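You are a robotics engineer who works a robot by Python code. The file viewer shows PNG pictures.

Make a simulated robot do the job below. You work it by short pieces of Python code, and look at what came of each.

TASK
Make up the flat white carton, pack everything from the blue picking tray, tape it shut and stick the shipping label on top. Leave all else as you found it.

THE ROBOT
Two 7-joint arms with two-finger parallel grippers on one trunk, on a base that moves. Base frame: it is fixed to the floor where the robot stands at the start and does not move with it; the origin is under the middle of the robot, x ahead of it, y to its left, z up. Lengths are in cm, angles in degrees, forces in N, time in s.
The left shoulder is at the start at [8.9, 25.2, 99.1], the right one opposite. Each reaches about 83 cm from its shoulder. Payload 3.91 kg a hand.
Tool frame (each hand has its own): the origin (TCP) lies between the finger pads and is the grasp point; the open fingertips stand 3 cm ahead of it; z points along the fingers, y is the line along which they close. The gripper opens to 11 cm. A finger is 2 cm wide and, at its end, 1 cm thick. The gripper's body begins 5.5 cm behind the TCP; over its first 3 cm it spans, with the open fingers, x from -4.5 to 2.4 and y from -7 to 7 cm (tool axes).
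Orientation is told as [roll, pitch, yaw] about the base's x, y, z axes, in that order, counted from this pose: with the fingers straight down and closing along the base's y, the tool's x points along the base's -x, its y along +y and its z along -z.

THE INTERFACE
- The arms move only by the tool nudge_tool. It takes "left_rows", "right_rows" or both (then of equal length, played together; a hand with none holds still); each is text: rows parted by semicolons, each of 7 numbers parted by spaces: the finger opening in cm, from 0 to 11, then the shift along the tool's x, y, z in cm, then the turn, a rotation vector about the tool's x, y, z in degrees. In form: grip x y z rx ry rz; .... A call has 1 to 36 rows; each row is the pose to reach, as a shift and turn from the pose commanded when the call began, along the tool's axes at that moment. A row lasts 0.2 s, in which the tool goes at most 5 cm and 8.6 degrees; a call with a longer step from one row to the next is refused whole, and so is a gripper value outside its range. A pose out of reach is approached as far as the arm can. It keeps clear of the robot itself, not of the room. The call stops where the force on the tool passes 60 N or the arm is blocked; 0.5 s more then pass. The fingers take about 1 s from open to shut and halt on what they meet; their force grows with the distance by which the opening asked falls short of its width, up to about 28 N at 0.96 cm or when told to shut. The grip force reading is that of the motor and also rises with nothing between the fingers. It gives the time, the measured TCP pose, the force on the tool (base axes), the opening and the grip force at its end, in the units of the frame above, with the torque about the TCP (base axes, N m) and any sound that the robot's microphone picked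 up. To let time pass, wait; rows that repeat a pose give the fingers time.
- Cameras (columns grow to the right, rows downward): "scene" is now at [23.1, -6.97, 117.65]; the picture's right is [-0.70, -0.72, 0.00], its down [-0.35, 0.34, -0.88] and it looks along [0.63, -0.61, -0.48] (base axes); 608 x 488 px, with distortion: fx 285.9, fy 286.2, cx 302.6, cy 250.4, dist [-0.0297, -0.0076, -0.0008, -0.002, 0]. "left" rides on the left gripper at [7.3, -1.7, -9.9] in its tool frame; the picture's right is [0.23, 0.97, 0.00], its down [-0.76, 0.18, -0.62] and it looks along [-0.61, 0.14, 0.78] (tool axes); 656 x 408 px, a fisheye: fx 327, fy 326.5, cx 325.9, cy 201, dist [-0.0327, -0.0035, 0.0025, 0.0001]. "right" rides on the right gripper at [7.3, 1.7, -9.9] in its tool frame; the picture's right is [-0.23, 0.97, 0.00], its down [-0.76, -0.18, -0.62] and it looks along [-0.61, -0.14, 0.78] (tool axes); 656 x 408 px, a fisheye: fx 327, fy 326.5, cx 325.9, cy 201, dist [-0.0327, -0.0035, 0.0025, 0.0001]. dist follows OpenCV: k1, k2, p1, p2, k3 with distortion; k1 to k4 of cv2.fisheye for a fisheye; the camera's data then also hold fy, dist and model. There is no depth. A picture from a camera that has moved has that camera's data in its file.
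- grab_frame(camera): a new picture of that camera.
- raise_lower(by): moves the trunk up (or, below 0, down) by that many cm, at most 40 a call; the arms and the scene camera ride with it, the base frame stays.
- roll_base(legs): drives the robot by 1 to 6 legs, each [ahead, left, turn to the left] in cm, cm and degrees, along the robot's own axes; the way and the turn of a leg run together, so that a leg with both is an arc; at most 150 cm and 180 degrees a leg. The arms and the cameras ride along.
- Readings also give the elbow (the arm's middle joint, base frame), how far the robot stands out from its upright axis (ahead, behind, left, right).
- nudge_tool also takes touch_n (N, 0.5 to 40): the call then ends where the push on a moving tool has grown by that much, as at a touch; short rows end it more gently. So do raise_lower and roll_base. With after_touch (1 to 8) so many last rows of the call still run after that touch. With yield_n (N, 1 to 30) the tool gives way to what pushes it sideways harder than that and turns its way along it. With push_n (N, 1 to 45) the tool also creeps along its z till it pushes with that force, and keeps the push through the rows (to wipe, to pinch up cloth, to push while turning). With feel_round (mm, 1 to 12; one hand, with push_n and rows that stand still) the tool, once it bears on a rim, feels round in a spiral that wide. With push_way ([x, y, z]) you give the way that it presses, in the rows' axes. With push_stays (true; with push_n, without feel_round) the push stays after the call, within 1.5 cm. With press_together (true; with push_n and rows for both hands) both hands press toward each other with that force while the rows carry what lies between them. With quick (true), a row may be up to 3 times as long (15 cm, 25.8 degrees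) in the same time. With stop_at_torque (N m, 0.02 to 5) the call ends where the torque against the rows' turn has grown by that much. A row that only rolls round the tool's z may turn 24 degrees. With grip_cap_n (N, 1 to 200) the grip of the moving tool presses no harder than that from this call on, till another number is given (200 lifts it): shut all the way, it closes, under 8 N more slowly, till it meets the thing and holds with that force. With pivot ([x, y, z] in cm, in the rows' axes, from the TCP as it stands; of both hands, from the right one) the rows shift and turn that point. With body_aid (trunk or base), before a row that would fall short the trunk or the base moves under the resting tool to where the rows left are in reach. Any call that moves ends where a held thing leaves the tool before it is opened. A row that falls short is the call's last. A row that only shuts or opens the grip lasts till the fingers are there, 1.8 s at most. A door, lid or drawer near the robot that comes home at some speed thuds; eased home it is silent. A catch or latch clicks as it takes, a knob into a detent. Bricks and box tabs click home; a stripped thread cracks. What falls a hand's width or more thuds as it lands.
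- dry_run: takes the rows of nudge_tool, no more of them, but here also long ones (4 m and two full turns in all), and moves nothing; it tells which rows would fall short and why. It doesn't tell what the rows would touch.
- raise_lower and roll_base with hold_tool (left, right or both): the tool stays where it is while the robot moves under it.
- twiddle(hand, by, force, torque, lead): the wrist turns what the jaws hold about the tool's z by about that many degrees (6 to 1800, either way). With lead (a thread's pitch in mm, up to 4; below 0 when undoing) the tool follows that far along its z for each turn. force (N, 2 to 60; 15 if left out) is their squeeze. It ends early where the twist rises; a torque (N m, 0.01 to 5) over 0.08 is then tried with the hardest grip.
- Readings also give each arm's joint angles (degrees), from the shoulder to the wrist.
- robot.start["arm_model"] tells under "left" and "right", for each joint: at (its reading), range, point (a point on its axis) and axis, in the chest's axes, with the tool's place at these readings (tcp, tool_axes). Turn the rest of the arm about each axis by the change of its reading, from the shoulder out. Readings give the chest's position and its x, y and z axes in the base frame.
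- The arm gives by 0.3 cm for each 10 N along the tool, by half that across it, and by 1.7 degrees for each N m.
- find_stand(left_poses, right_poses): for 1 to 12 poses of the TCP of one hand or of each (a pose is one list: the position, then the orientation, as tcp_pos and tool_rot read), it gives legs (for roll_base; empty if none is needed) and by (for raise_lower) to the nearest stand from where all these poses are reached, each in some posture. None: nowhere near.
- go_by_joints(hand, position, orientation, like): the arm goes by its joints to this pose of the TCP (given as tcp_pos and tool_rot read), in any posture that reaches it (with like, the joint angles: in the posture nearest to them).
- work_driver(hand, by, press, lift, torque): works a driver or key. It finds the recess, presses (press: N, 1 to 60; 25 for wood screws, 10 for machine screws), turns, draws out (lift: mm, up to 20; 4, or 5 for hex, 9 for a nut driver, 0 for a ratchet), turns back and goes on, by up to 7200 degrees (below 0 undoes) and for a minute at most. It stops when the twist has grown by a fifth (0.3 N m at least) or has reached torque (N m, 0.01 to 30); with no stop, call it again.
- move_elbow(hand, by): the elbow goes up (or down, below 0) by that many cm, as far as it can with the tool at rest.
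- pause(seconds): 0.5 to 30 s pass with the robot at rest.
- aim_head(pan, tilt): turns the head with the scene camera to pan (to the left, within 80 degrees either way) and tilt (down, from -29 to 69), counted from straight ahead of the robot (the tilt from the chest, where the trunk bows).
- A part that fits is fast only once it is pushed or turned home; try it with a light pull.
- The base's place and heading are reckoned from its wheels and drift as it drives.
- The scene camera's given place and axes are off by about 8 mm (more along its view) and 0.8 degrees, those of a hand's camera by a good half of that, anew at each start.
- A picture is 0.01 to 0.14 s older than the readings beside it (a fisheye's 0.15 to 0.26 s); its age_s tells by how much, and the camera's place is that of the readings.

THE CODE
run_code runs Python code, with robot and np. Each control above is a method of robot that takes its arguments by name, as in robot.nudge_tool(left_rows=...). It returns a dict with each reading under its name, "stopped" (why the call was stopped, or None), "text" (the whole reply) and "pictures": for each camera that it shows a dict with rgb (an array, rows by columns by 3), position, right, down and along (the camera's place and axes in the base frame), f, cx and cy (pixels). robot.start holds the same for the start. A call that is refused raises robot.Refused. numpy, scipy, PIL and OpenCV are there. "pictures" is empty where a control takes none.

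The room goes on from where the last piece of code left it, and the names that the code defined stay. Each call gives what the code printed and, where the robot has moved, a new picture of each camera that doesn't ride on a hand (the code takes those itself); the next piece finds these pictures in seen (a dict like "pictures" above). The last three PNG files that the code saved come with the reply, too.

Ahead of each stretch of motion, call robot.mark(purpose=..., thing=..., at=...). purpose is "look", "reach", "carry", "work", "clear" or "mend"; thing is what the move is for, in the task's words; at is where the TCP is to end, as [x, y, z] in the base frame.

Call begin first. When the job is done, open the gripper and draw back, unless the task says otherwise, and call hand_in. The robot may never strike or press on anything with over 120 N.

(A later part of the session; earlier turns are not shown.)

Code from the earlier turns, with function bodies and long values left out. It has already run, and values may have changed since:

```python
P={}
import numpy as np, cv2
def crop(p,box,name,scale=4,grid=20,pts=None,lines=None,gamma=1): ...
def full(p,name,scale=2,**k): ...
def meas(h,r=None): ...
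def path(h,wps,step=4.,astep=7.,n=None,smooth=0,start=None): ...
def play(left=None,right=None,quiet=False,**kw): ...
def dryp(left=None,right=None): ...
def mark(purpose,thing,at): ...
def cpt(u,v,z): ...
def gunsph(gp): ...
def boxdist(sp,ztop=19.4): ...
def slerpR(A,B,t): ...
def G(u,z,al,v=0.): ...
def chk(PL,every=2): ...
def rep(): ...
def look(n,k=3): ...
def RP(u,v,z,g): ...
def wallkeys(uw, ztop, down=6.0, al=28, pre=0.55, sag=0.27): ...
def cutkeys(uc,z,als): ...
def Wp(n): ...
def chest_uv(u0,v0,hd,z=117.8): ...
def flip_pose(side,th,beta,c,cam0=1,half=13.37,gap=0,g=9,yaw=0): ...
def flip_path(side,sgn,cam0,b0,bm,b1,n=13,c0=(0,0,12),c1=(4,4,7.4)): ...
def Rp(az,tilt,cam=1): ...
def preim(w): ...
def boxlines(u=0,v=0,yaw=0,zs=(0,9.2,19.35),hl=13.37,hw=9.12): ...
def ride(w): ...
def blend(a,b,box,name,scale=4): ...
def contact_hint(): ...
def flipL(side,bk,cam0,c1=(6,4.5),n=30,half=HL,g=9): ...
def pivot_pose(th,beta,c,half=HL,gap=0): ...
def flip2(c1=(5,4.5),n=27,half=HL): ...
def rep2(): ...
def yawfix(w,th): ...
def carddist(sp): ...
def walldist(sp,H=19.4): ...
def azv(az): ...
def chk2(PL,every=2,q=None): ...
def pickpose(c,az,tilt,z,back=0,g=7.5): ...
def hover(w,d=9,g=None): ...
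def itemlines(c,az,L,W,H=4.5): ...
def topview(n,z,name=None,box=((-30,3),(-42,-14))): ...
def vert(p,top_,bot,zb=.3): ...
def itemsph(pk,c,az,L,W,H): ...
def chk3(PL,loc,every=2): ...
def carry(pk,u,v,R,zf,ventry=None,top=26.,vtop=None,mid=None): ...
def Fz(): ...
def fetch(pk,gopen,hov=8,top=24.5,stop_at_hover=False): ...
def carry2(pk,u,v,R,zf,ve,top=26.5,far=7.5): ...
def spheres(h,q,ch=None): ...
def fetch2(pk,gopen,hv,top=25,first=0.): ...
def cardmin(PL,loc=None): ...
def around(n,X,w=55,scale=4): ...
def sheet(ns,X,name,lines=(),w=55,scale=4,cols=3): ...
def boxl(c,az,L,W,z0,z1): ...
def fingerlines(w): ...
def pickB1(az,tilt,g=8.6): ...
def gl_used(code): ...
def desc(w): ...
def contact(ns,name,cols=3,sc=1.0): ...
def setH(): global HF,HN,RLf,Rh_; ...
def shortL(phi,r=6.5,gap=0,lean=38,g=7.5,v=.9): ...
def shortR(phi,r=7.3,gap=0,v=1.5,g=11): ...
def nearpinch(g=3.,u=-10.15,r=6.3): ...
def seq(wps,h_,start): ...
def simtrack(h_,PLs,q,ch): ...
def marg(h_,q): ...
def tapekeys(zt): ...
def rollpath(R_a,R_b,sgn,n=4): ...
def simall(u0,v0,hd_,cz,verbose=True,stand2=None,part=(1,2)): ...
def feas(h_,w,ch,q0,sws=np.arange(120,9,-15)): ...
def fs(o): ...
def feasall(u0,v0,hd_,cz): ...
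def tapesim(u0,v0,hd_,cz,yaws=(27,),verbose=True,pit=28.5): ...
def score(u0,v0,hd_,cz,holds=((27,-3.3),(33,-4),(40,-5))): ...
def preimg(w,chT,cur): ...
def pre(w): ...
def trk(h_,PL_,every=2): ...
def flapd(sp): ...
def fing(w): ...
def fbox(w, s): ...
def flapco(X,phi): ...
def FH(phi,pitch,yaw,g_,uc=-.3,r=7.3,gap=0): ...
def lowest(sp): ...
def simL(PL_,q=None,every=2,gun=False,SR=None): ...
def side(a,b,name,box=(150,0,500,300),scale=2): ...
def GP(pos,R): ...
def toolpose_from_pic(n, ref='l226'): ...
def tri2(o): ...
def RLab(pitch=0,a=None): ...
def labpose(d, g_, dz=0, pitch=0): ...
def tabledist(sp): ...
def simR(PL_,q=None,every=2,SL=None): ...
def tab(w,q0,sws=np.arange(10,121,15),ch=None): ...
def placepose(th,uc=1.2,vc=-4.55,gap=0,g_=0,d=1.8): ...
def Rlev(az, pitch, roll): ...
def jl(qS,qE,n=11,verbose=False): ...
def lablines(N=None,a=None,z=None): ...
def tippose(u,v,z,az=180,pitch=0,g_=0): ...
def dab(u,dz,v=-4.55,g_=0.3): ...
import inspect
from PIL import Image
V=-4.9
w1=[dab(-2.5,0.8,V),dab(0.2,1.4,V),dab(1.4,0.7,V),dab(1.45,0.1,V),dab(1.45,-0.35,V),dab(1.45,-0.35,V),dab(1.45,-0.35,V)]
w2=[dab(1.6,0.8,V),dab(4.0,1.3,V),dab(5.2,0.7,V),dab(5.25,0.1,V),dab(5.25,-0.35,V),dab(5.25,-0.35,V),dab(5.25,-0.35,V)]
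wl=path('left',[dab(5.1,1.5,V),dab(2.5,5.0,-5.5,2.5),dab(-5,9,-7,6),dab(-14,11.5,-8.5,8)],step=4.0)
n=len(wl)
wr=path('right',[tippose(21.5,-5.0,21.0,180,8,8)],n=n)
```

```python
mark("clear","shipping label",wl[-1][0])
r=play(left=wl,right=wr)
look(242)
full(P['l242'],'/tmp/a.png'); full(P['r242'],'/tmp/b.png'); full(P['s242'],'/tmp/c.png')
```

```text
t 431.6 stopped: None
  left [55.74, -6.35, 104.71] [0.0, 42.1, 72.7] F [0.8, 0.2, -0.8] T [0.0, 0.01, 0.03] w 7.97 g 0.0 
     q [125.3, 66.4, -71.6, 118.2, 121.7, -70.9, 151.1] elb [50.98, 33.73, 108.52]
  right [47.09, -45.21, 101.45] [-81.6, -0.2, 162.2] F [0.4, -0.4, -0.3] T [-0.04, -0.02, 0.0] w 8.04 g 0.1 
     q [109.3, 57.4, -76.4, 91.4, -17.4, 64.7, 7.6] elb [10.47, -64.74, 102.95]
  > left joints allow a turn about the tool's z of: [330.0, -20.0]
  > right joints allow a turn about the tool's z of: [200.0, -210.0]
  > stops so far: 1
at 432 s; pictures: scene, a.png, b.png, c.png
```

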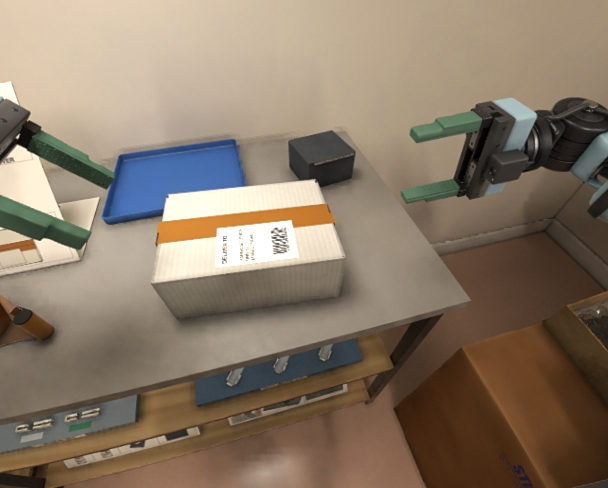

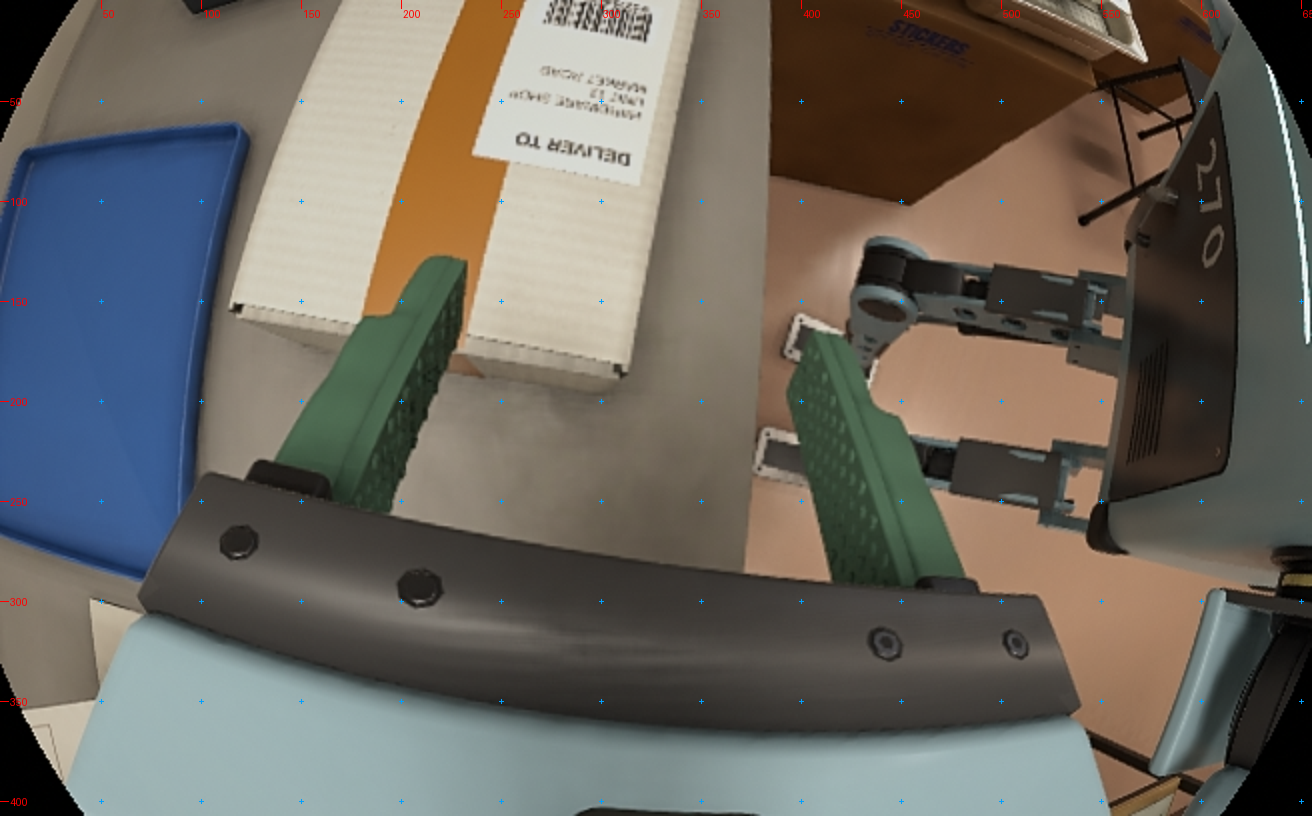

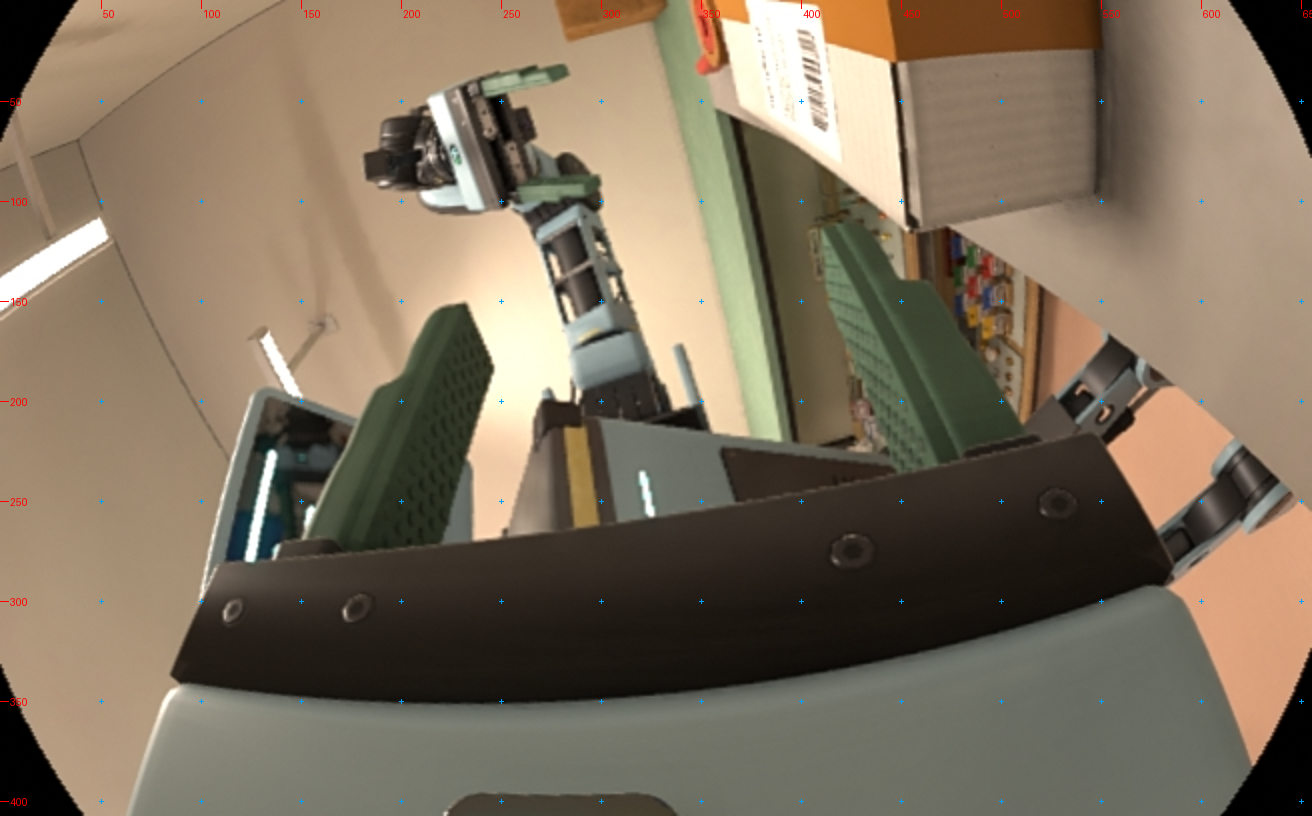

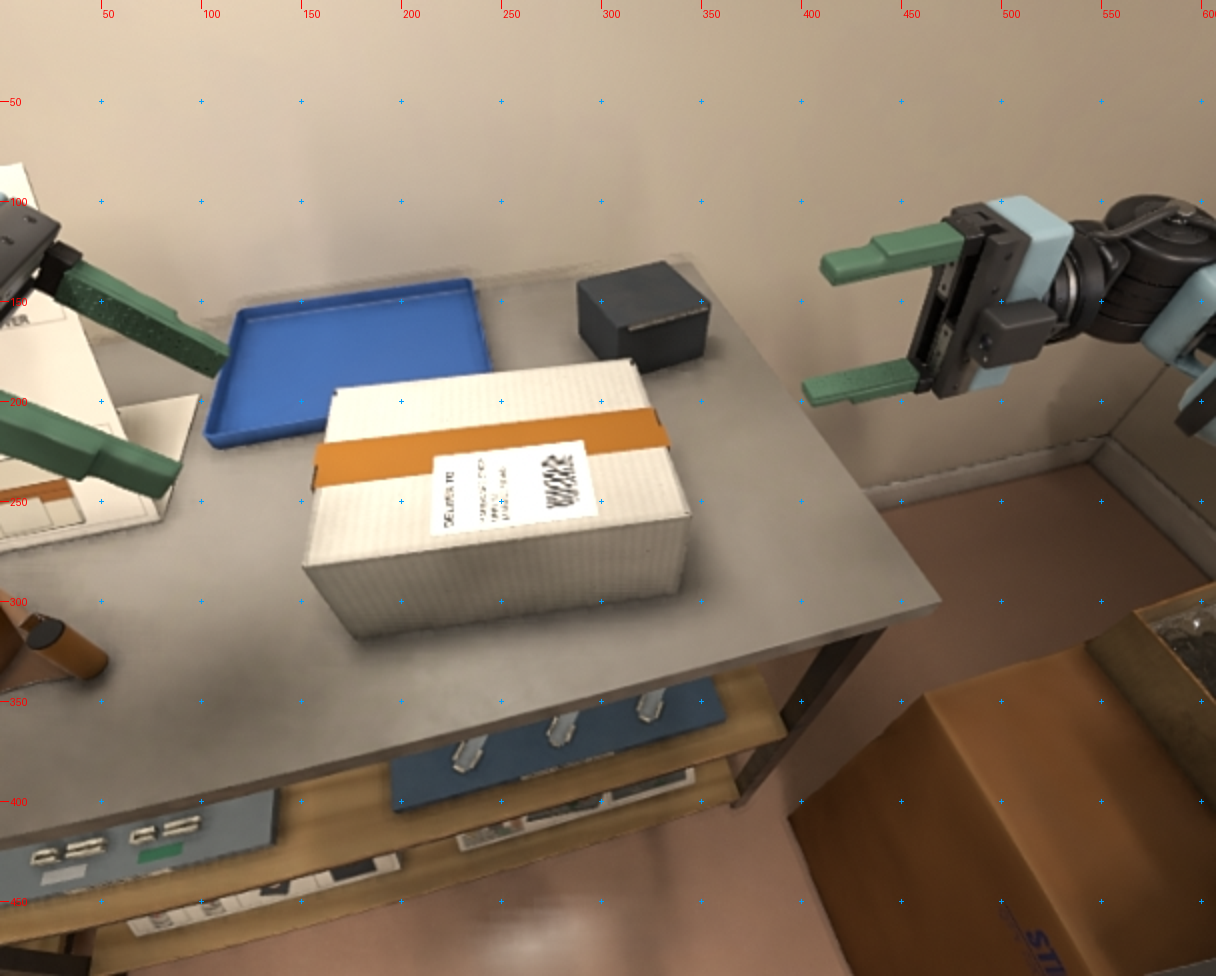

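```python
ks=list(P.keys()); print(len(ks), ks[:12])
# find stored pictures that show the card best
card=cpt(-36,8,8)
best=[]
for k,p in P.items():
    try:
        d=card-np.array(p['position']); dist=np.linalg.norm(d); c=d@np.array(p['along'])/dist
        if c>0.85: best.append((round(dist,1),round(c,2),k))
    except Exception as e: pass
best.sort(); print(best[:25])
import os,glob
print([f for f in glob.glob('/tmp/*.png') if 'card' in f])
Image.fromarray(robot.start['pictures']['scene']['rgb']).resize((1216,976),Image.LANCZOS).save('/tmp/a.png')
```

```text
327 ['s1', 's0', 'l0', 'r0', 's2', 'l2', 's3', 's4', 's5', 'l5', 'r5', 'l6']
[(np.float64(26.0), np.float64(0.9), 'l226'), (np.float64(34.2), np.float64(0.87), 'l72'), (np.float64(44.8), np.float64(0.86), 'r63'), (np.float64(44.8), np.float64(0.86), 'r65'), (np.float64(44.8), np.float64(0.86), 'r66'), (np.float64(44.9), np.float64(0.86), 'r68'), (np.float64(44.9), np.float64(0.86), 'r69'), (np.float64(45.2), np.float64(0.87), 'r67'), (np.float64(50.0), np.float64(0.91), 'l0'), (np.float64(59.5), np.float64(0.98), 's1'), (np.float64(59.5), np.float64(0.98), 's2'), (np.float64(60.5), np.float64(0.88), 's3'), (np.float64(61.2), np.float64(0.98), 'r87'), (np.float64(66.6), np.float64(0.97), 'r76'), (np.float64(71.5), np.float64(0.88), 'r83'), (np.float64(71.5), np.float64(0.88), 'r84'), (np.float64(71.5), np.float64(0.88), 'r85'), (np.float64(73.5), np.float64(0.92), 'r77'), (np.float64(74.9), np.float64(0.92), 'r75'), (np.float64(75.5), np.float64(0.97), 'r86'), (np.float64(76.1), np.float64(0.9), 's21'), (np.float64(76.1), np.float64(0.9), 's35'), (np.float64(76.1), np.float64(0.9), 's4'), (np.float64(76.2), np.float64(0.9), 's19'), (np.float64(76.2), np.float64(0.9), 's20')]
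[]
at 432 s; pictures: a.png
```

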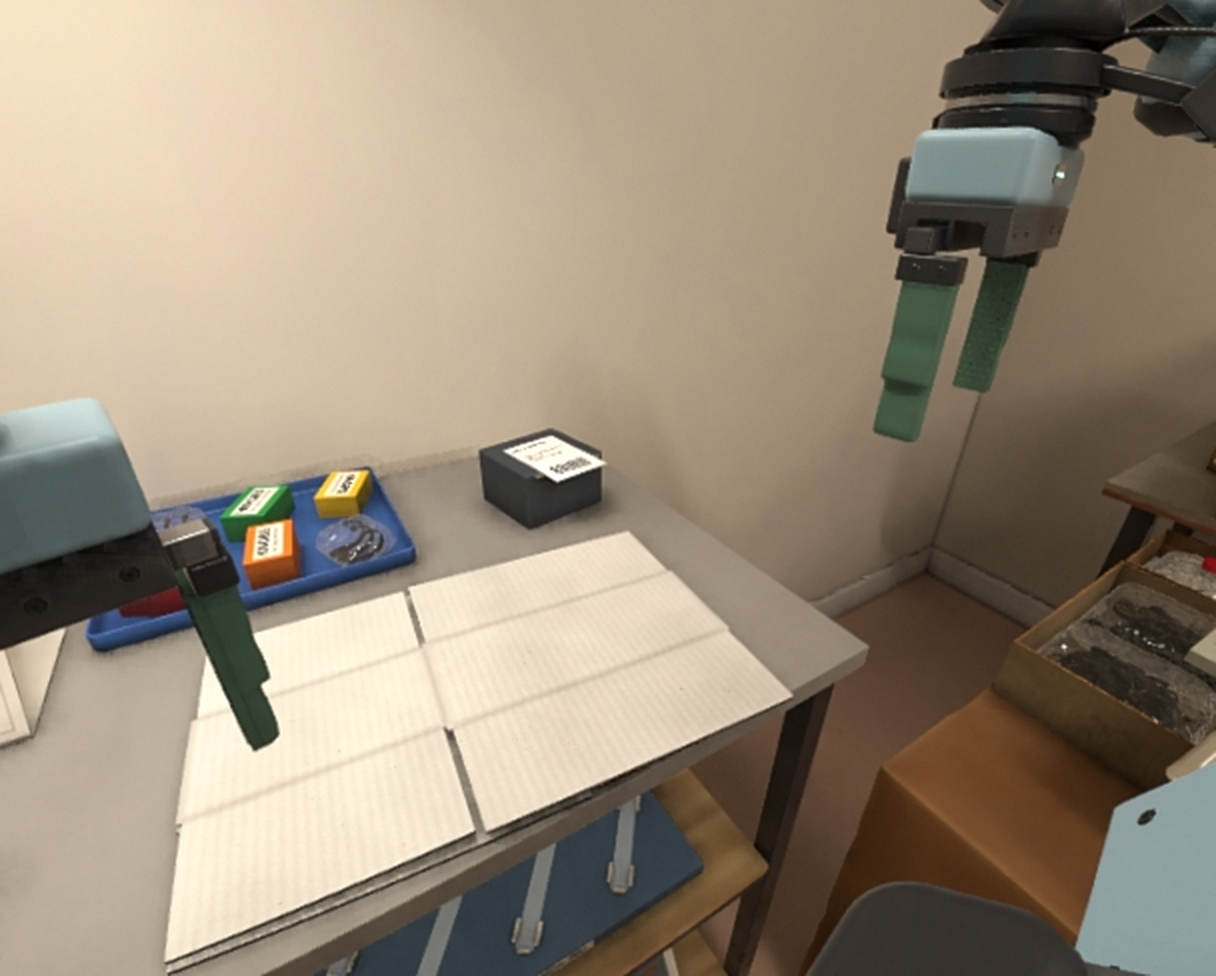

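```python
full(P['s2'],'/tmp/a.png'); full(P['l226'],'/tmp/b.png'); full(P['l72'],'/tmp/c.png')
```

```text
at 432 s; pictures: a.png, b.png, c.png
```

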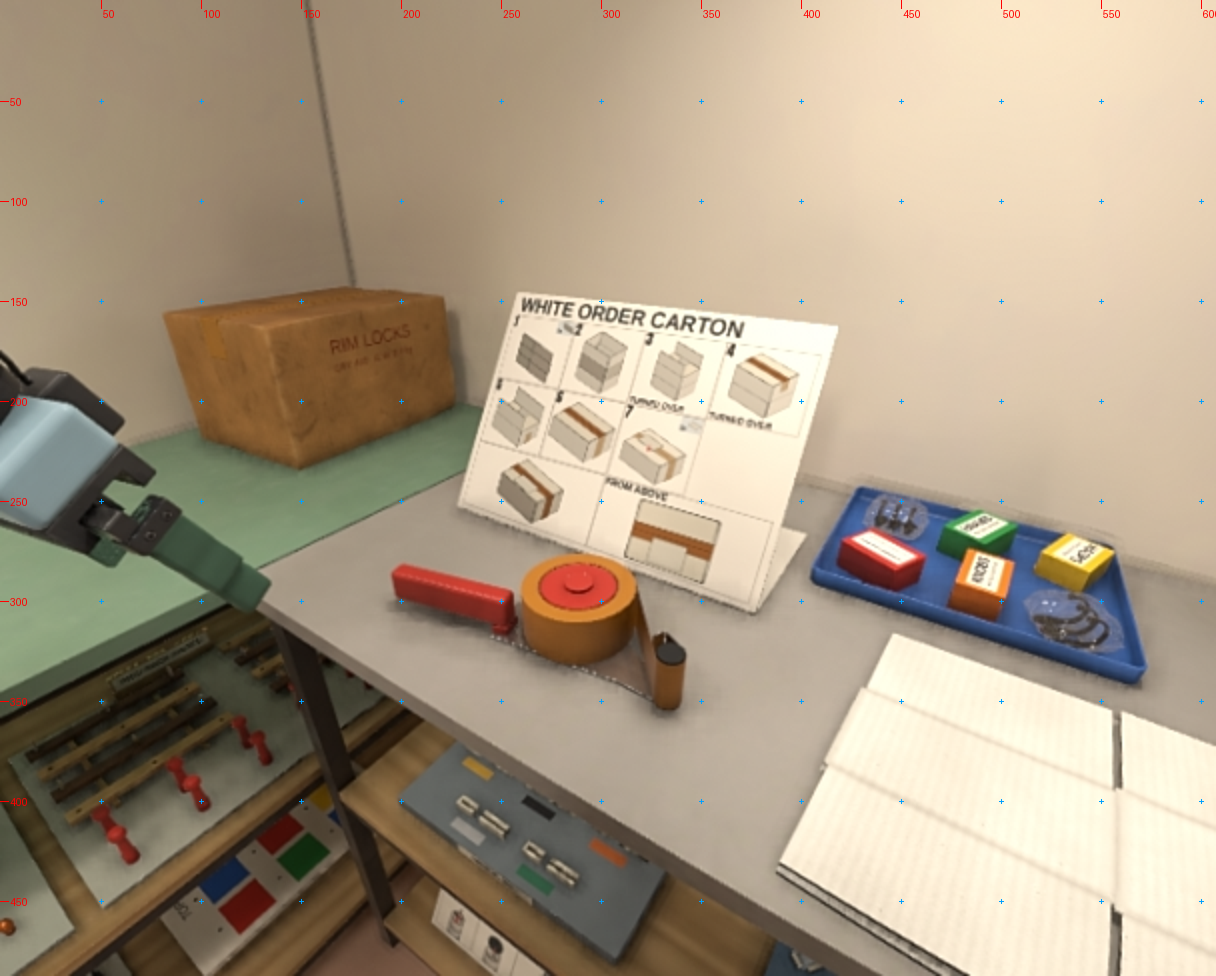

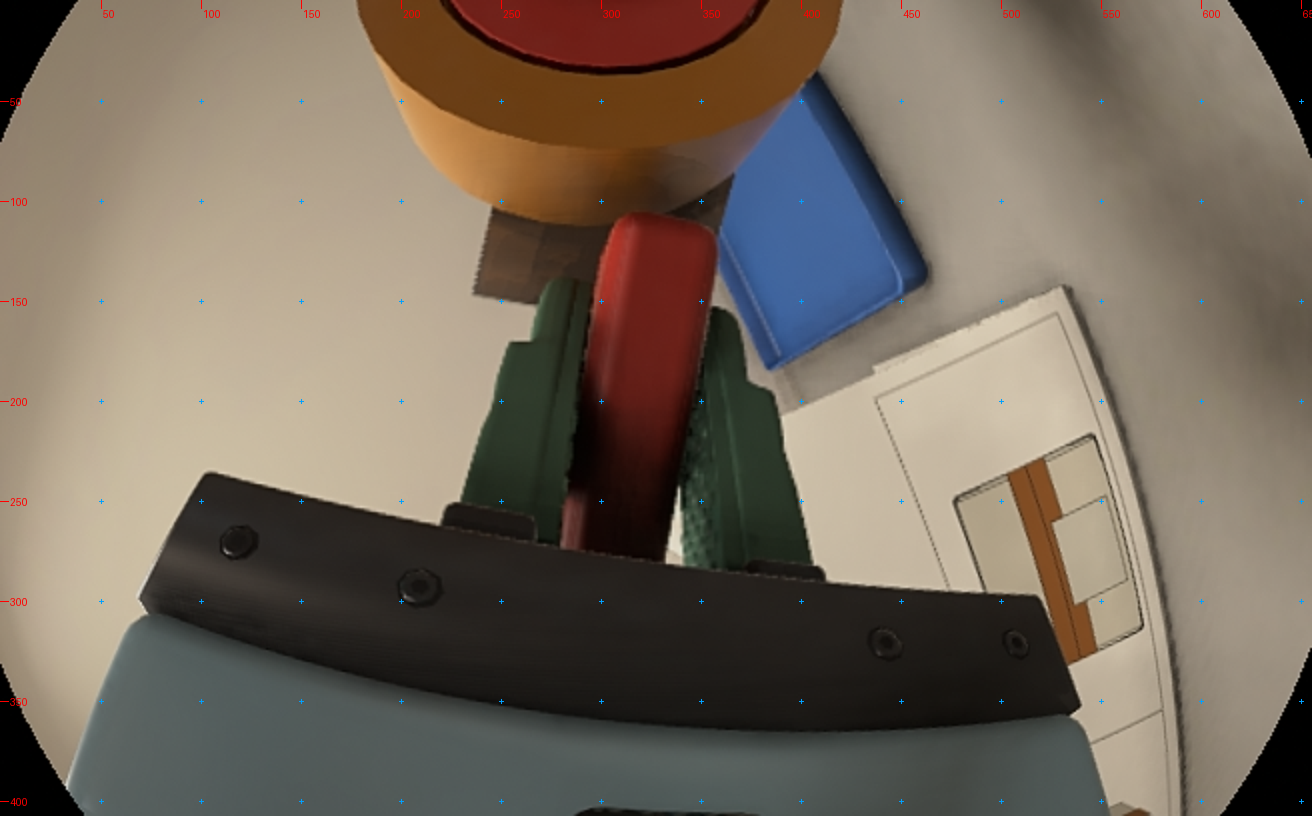

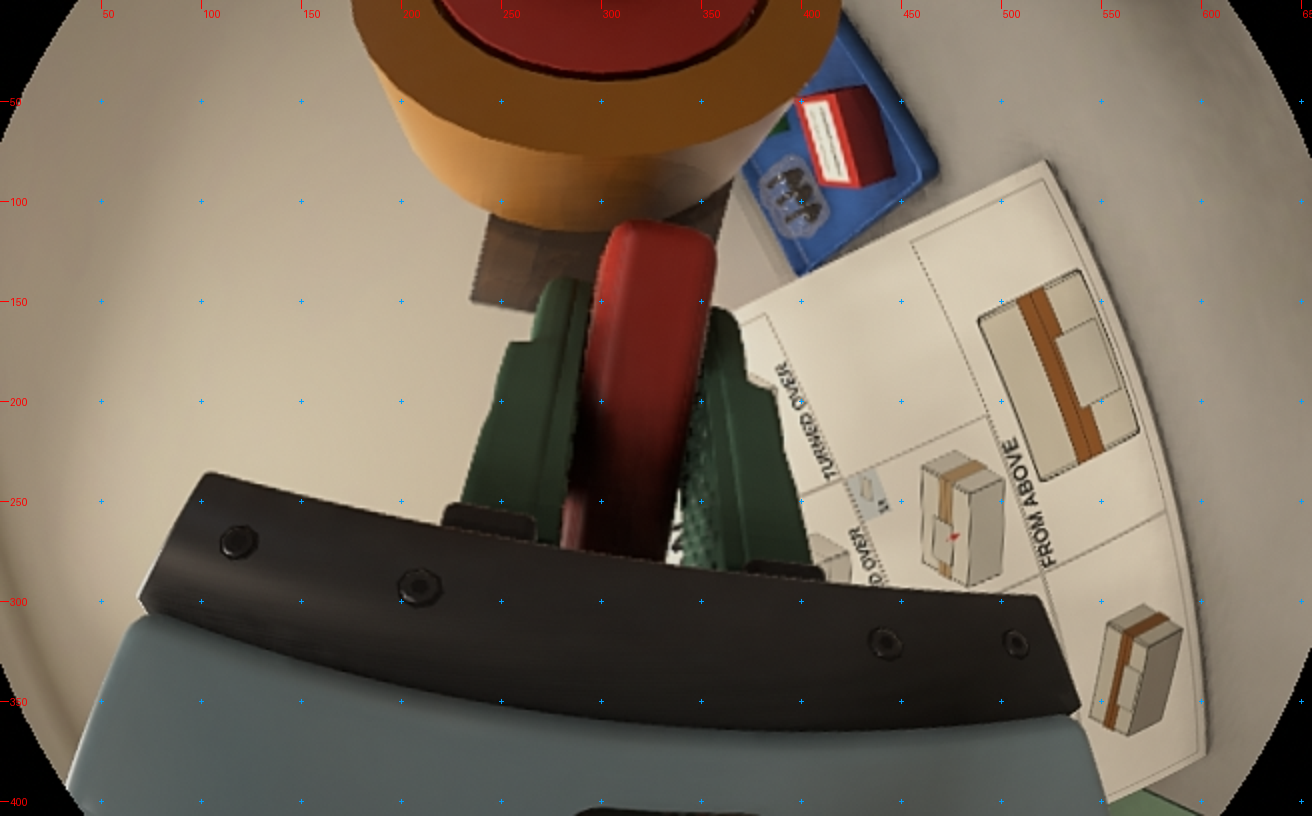

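Request:
hand_in()

```text
Handed in.
```

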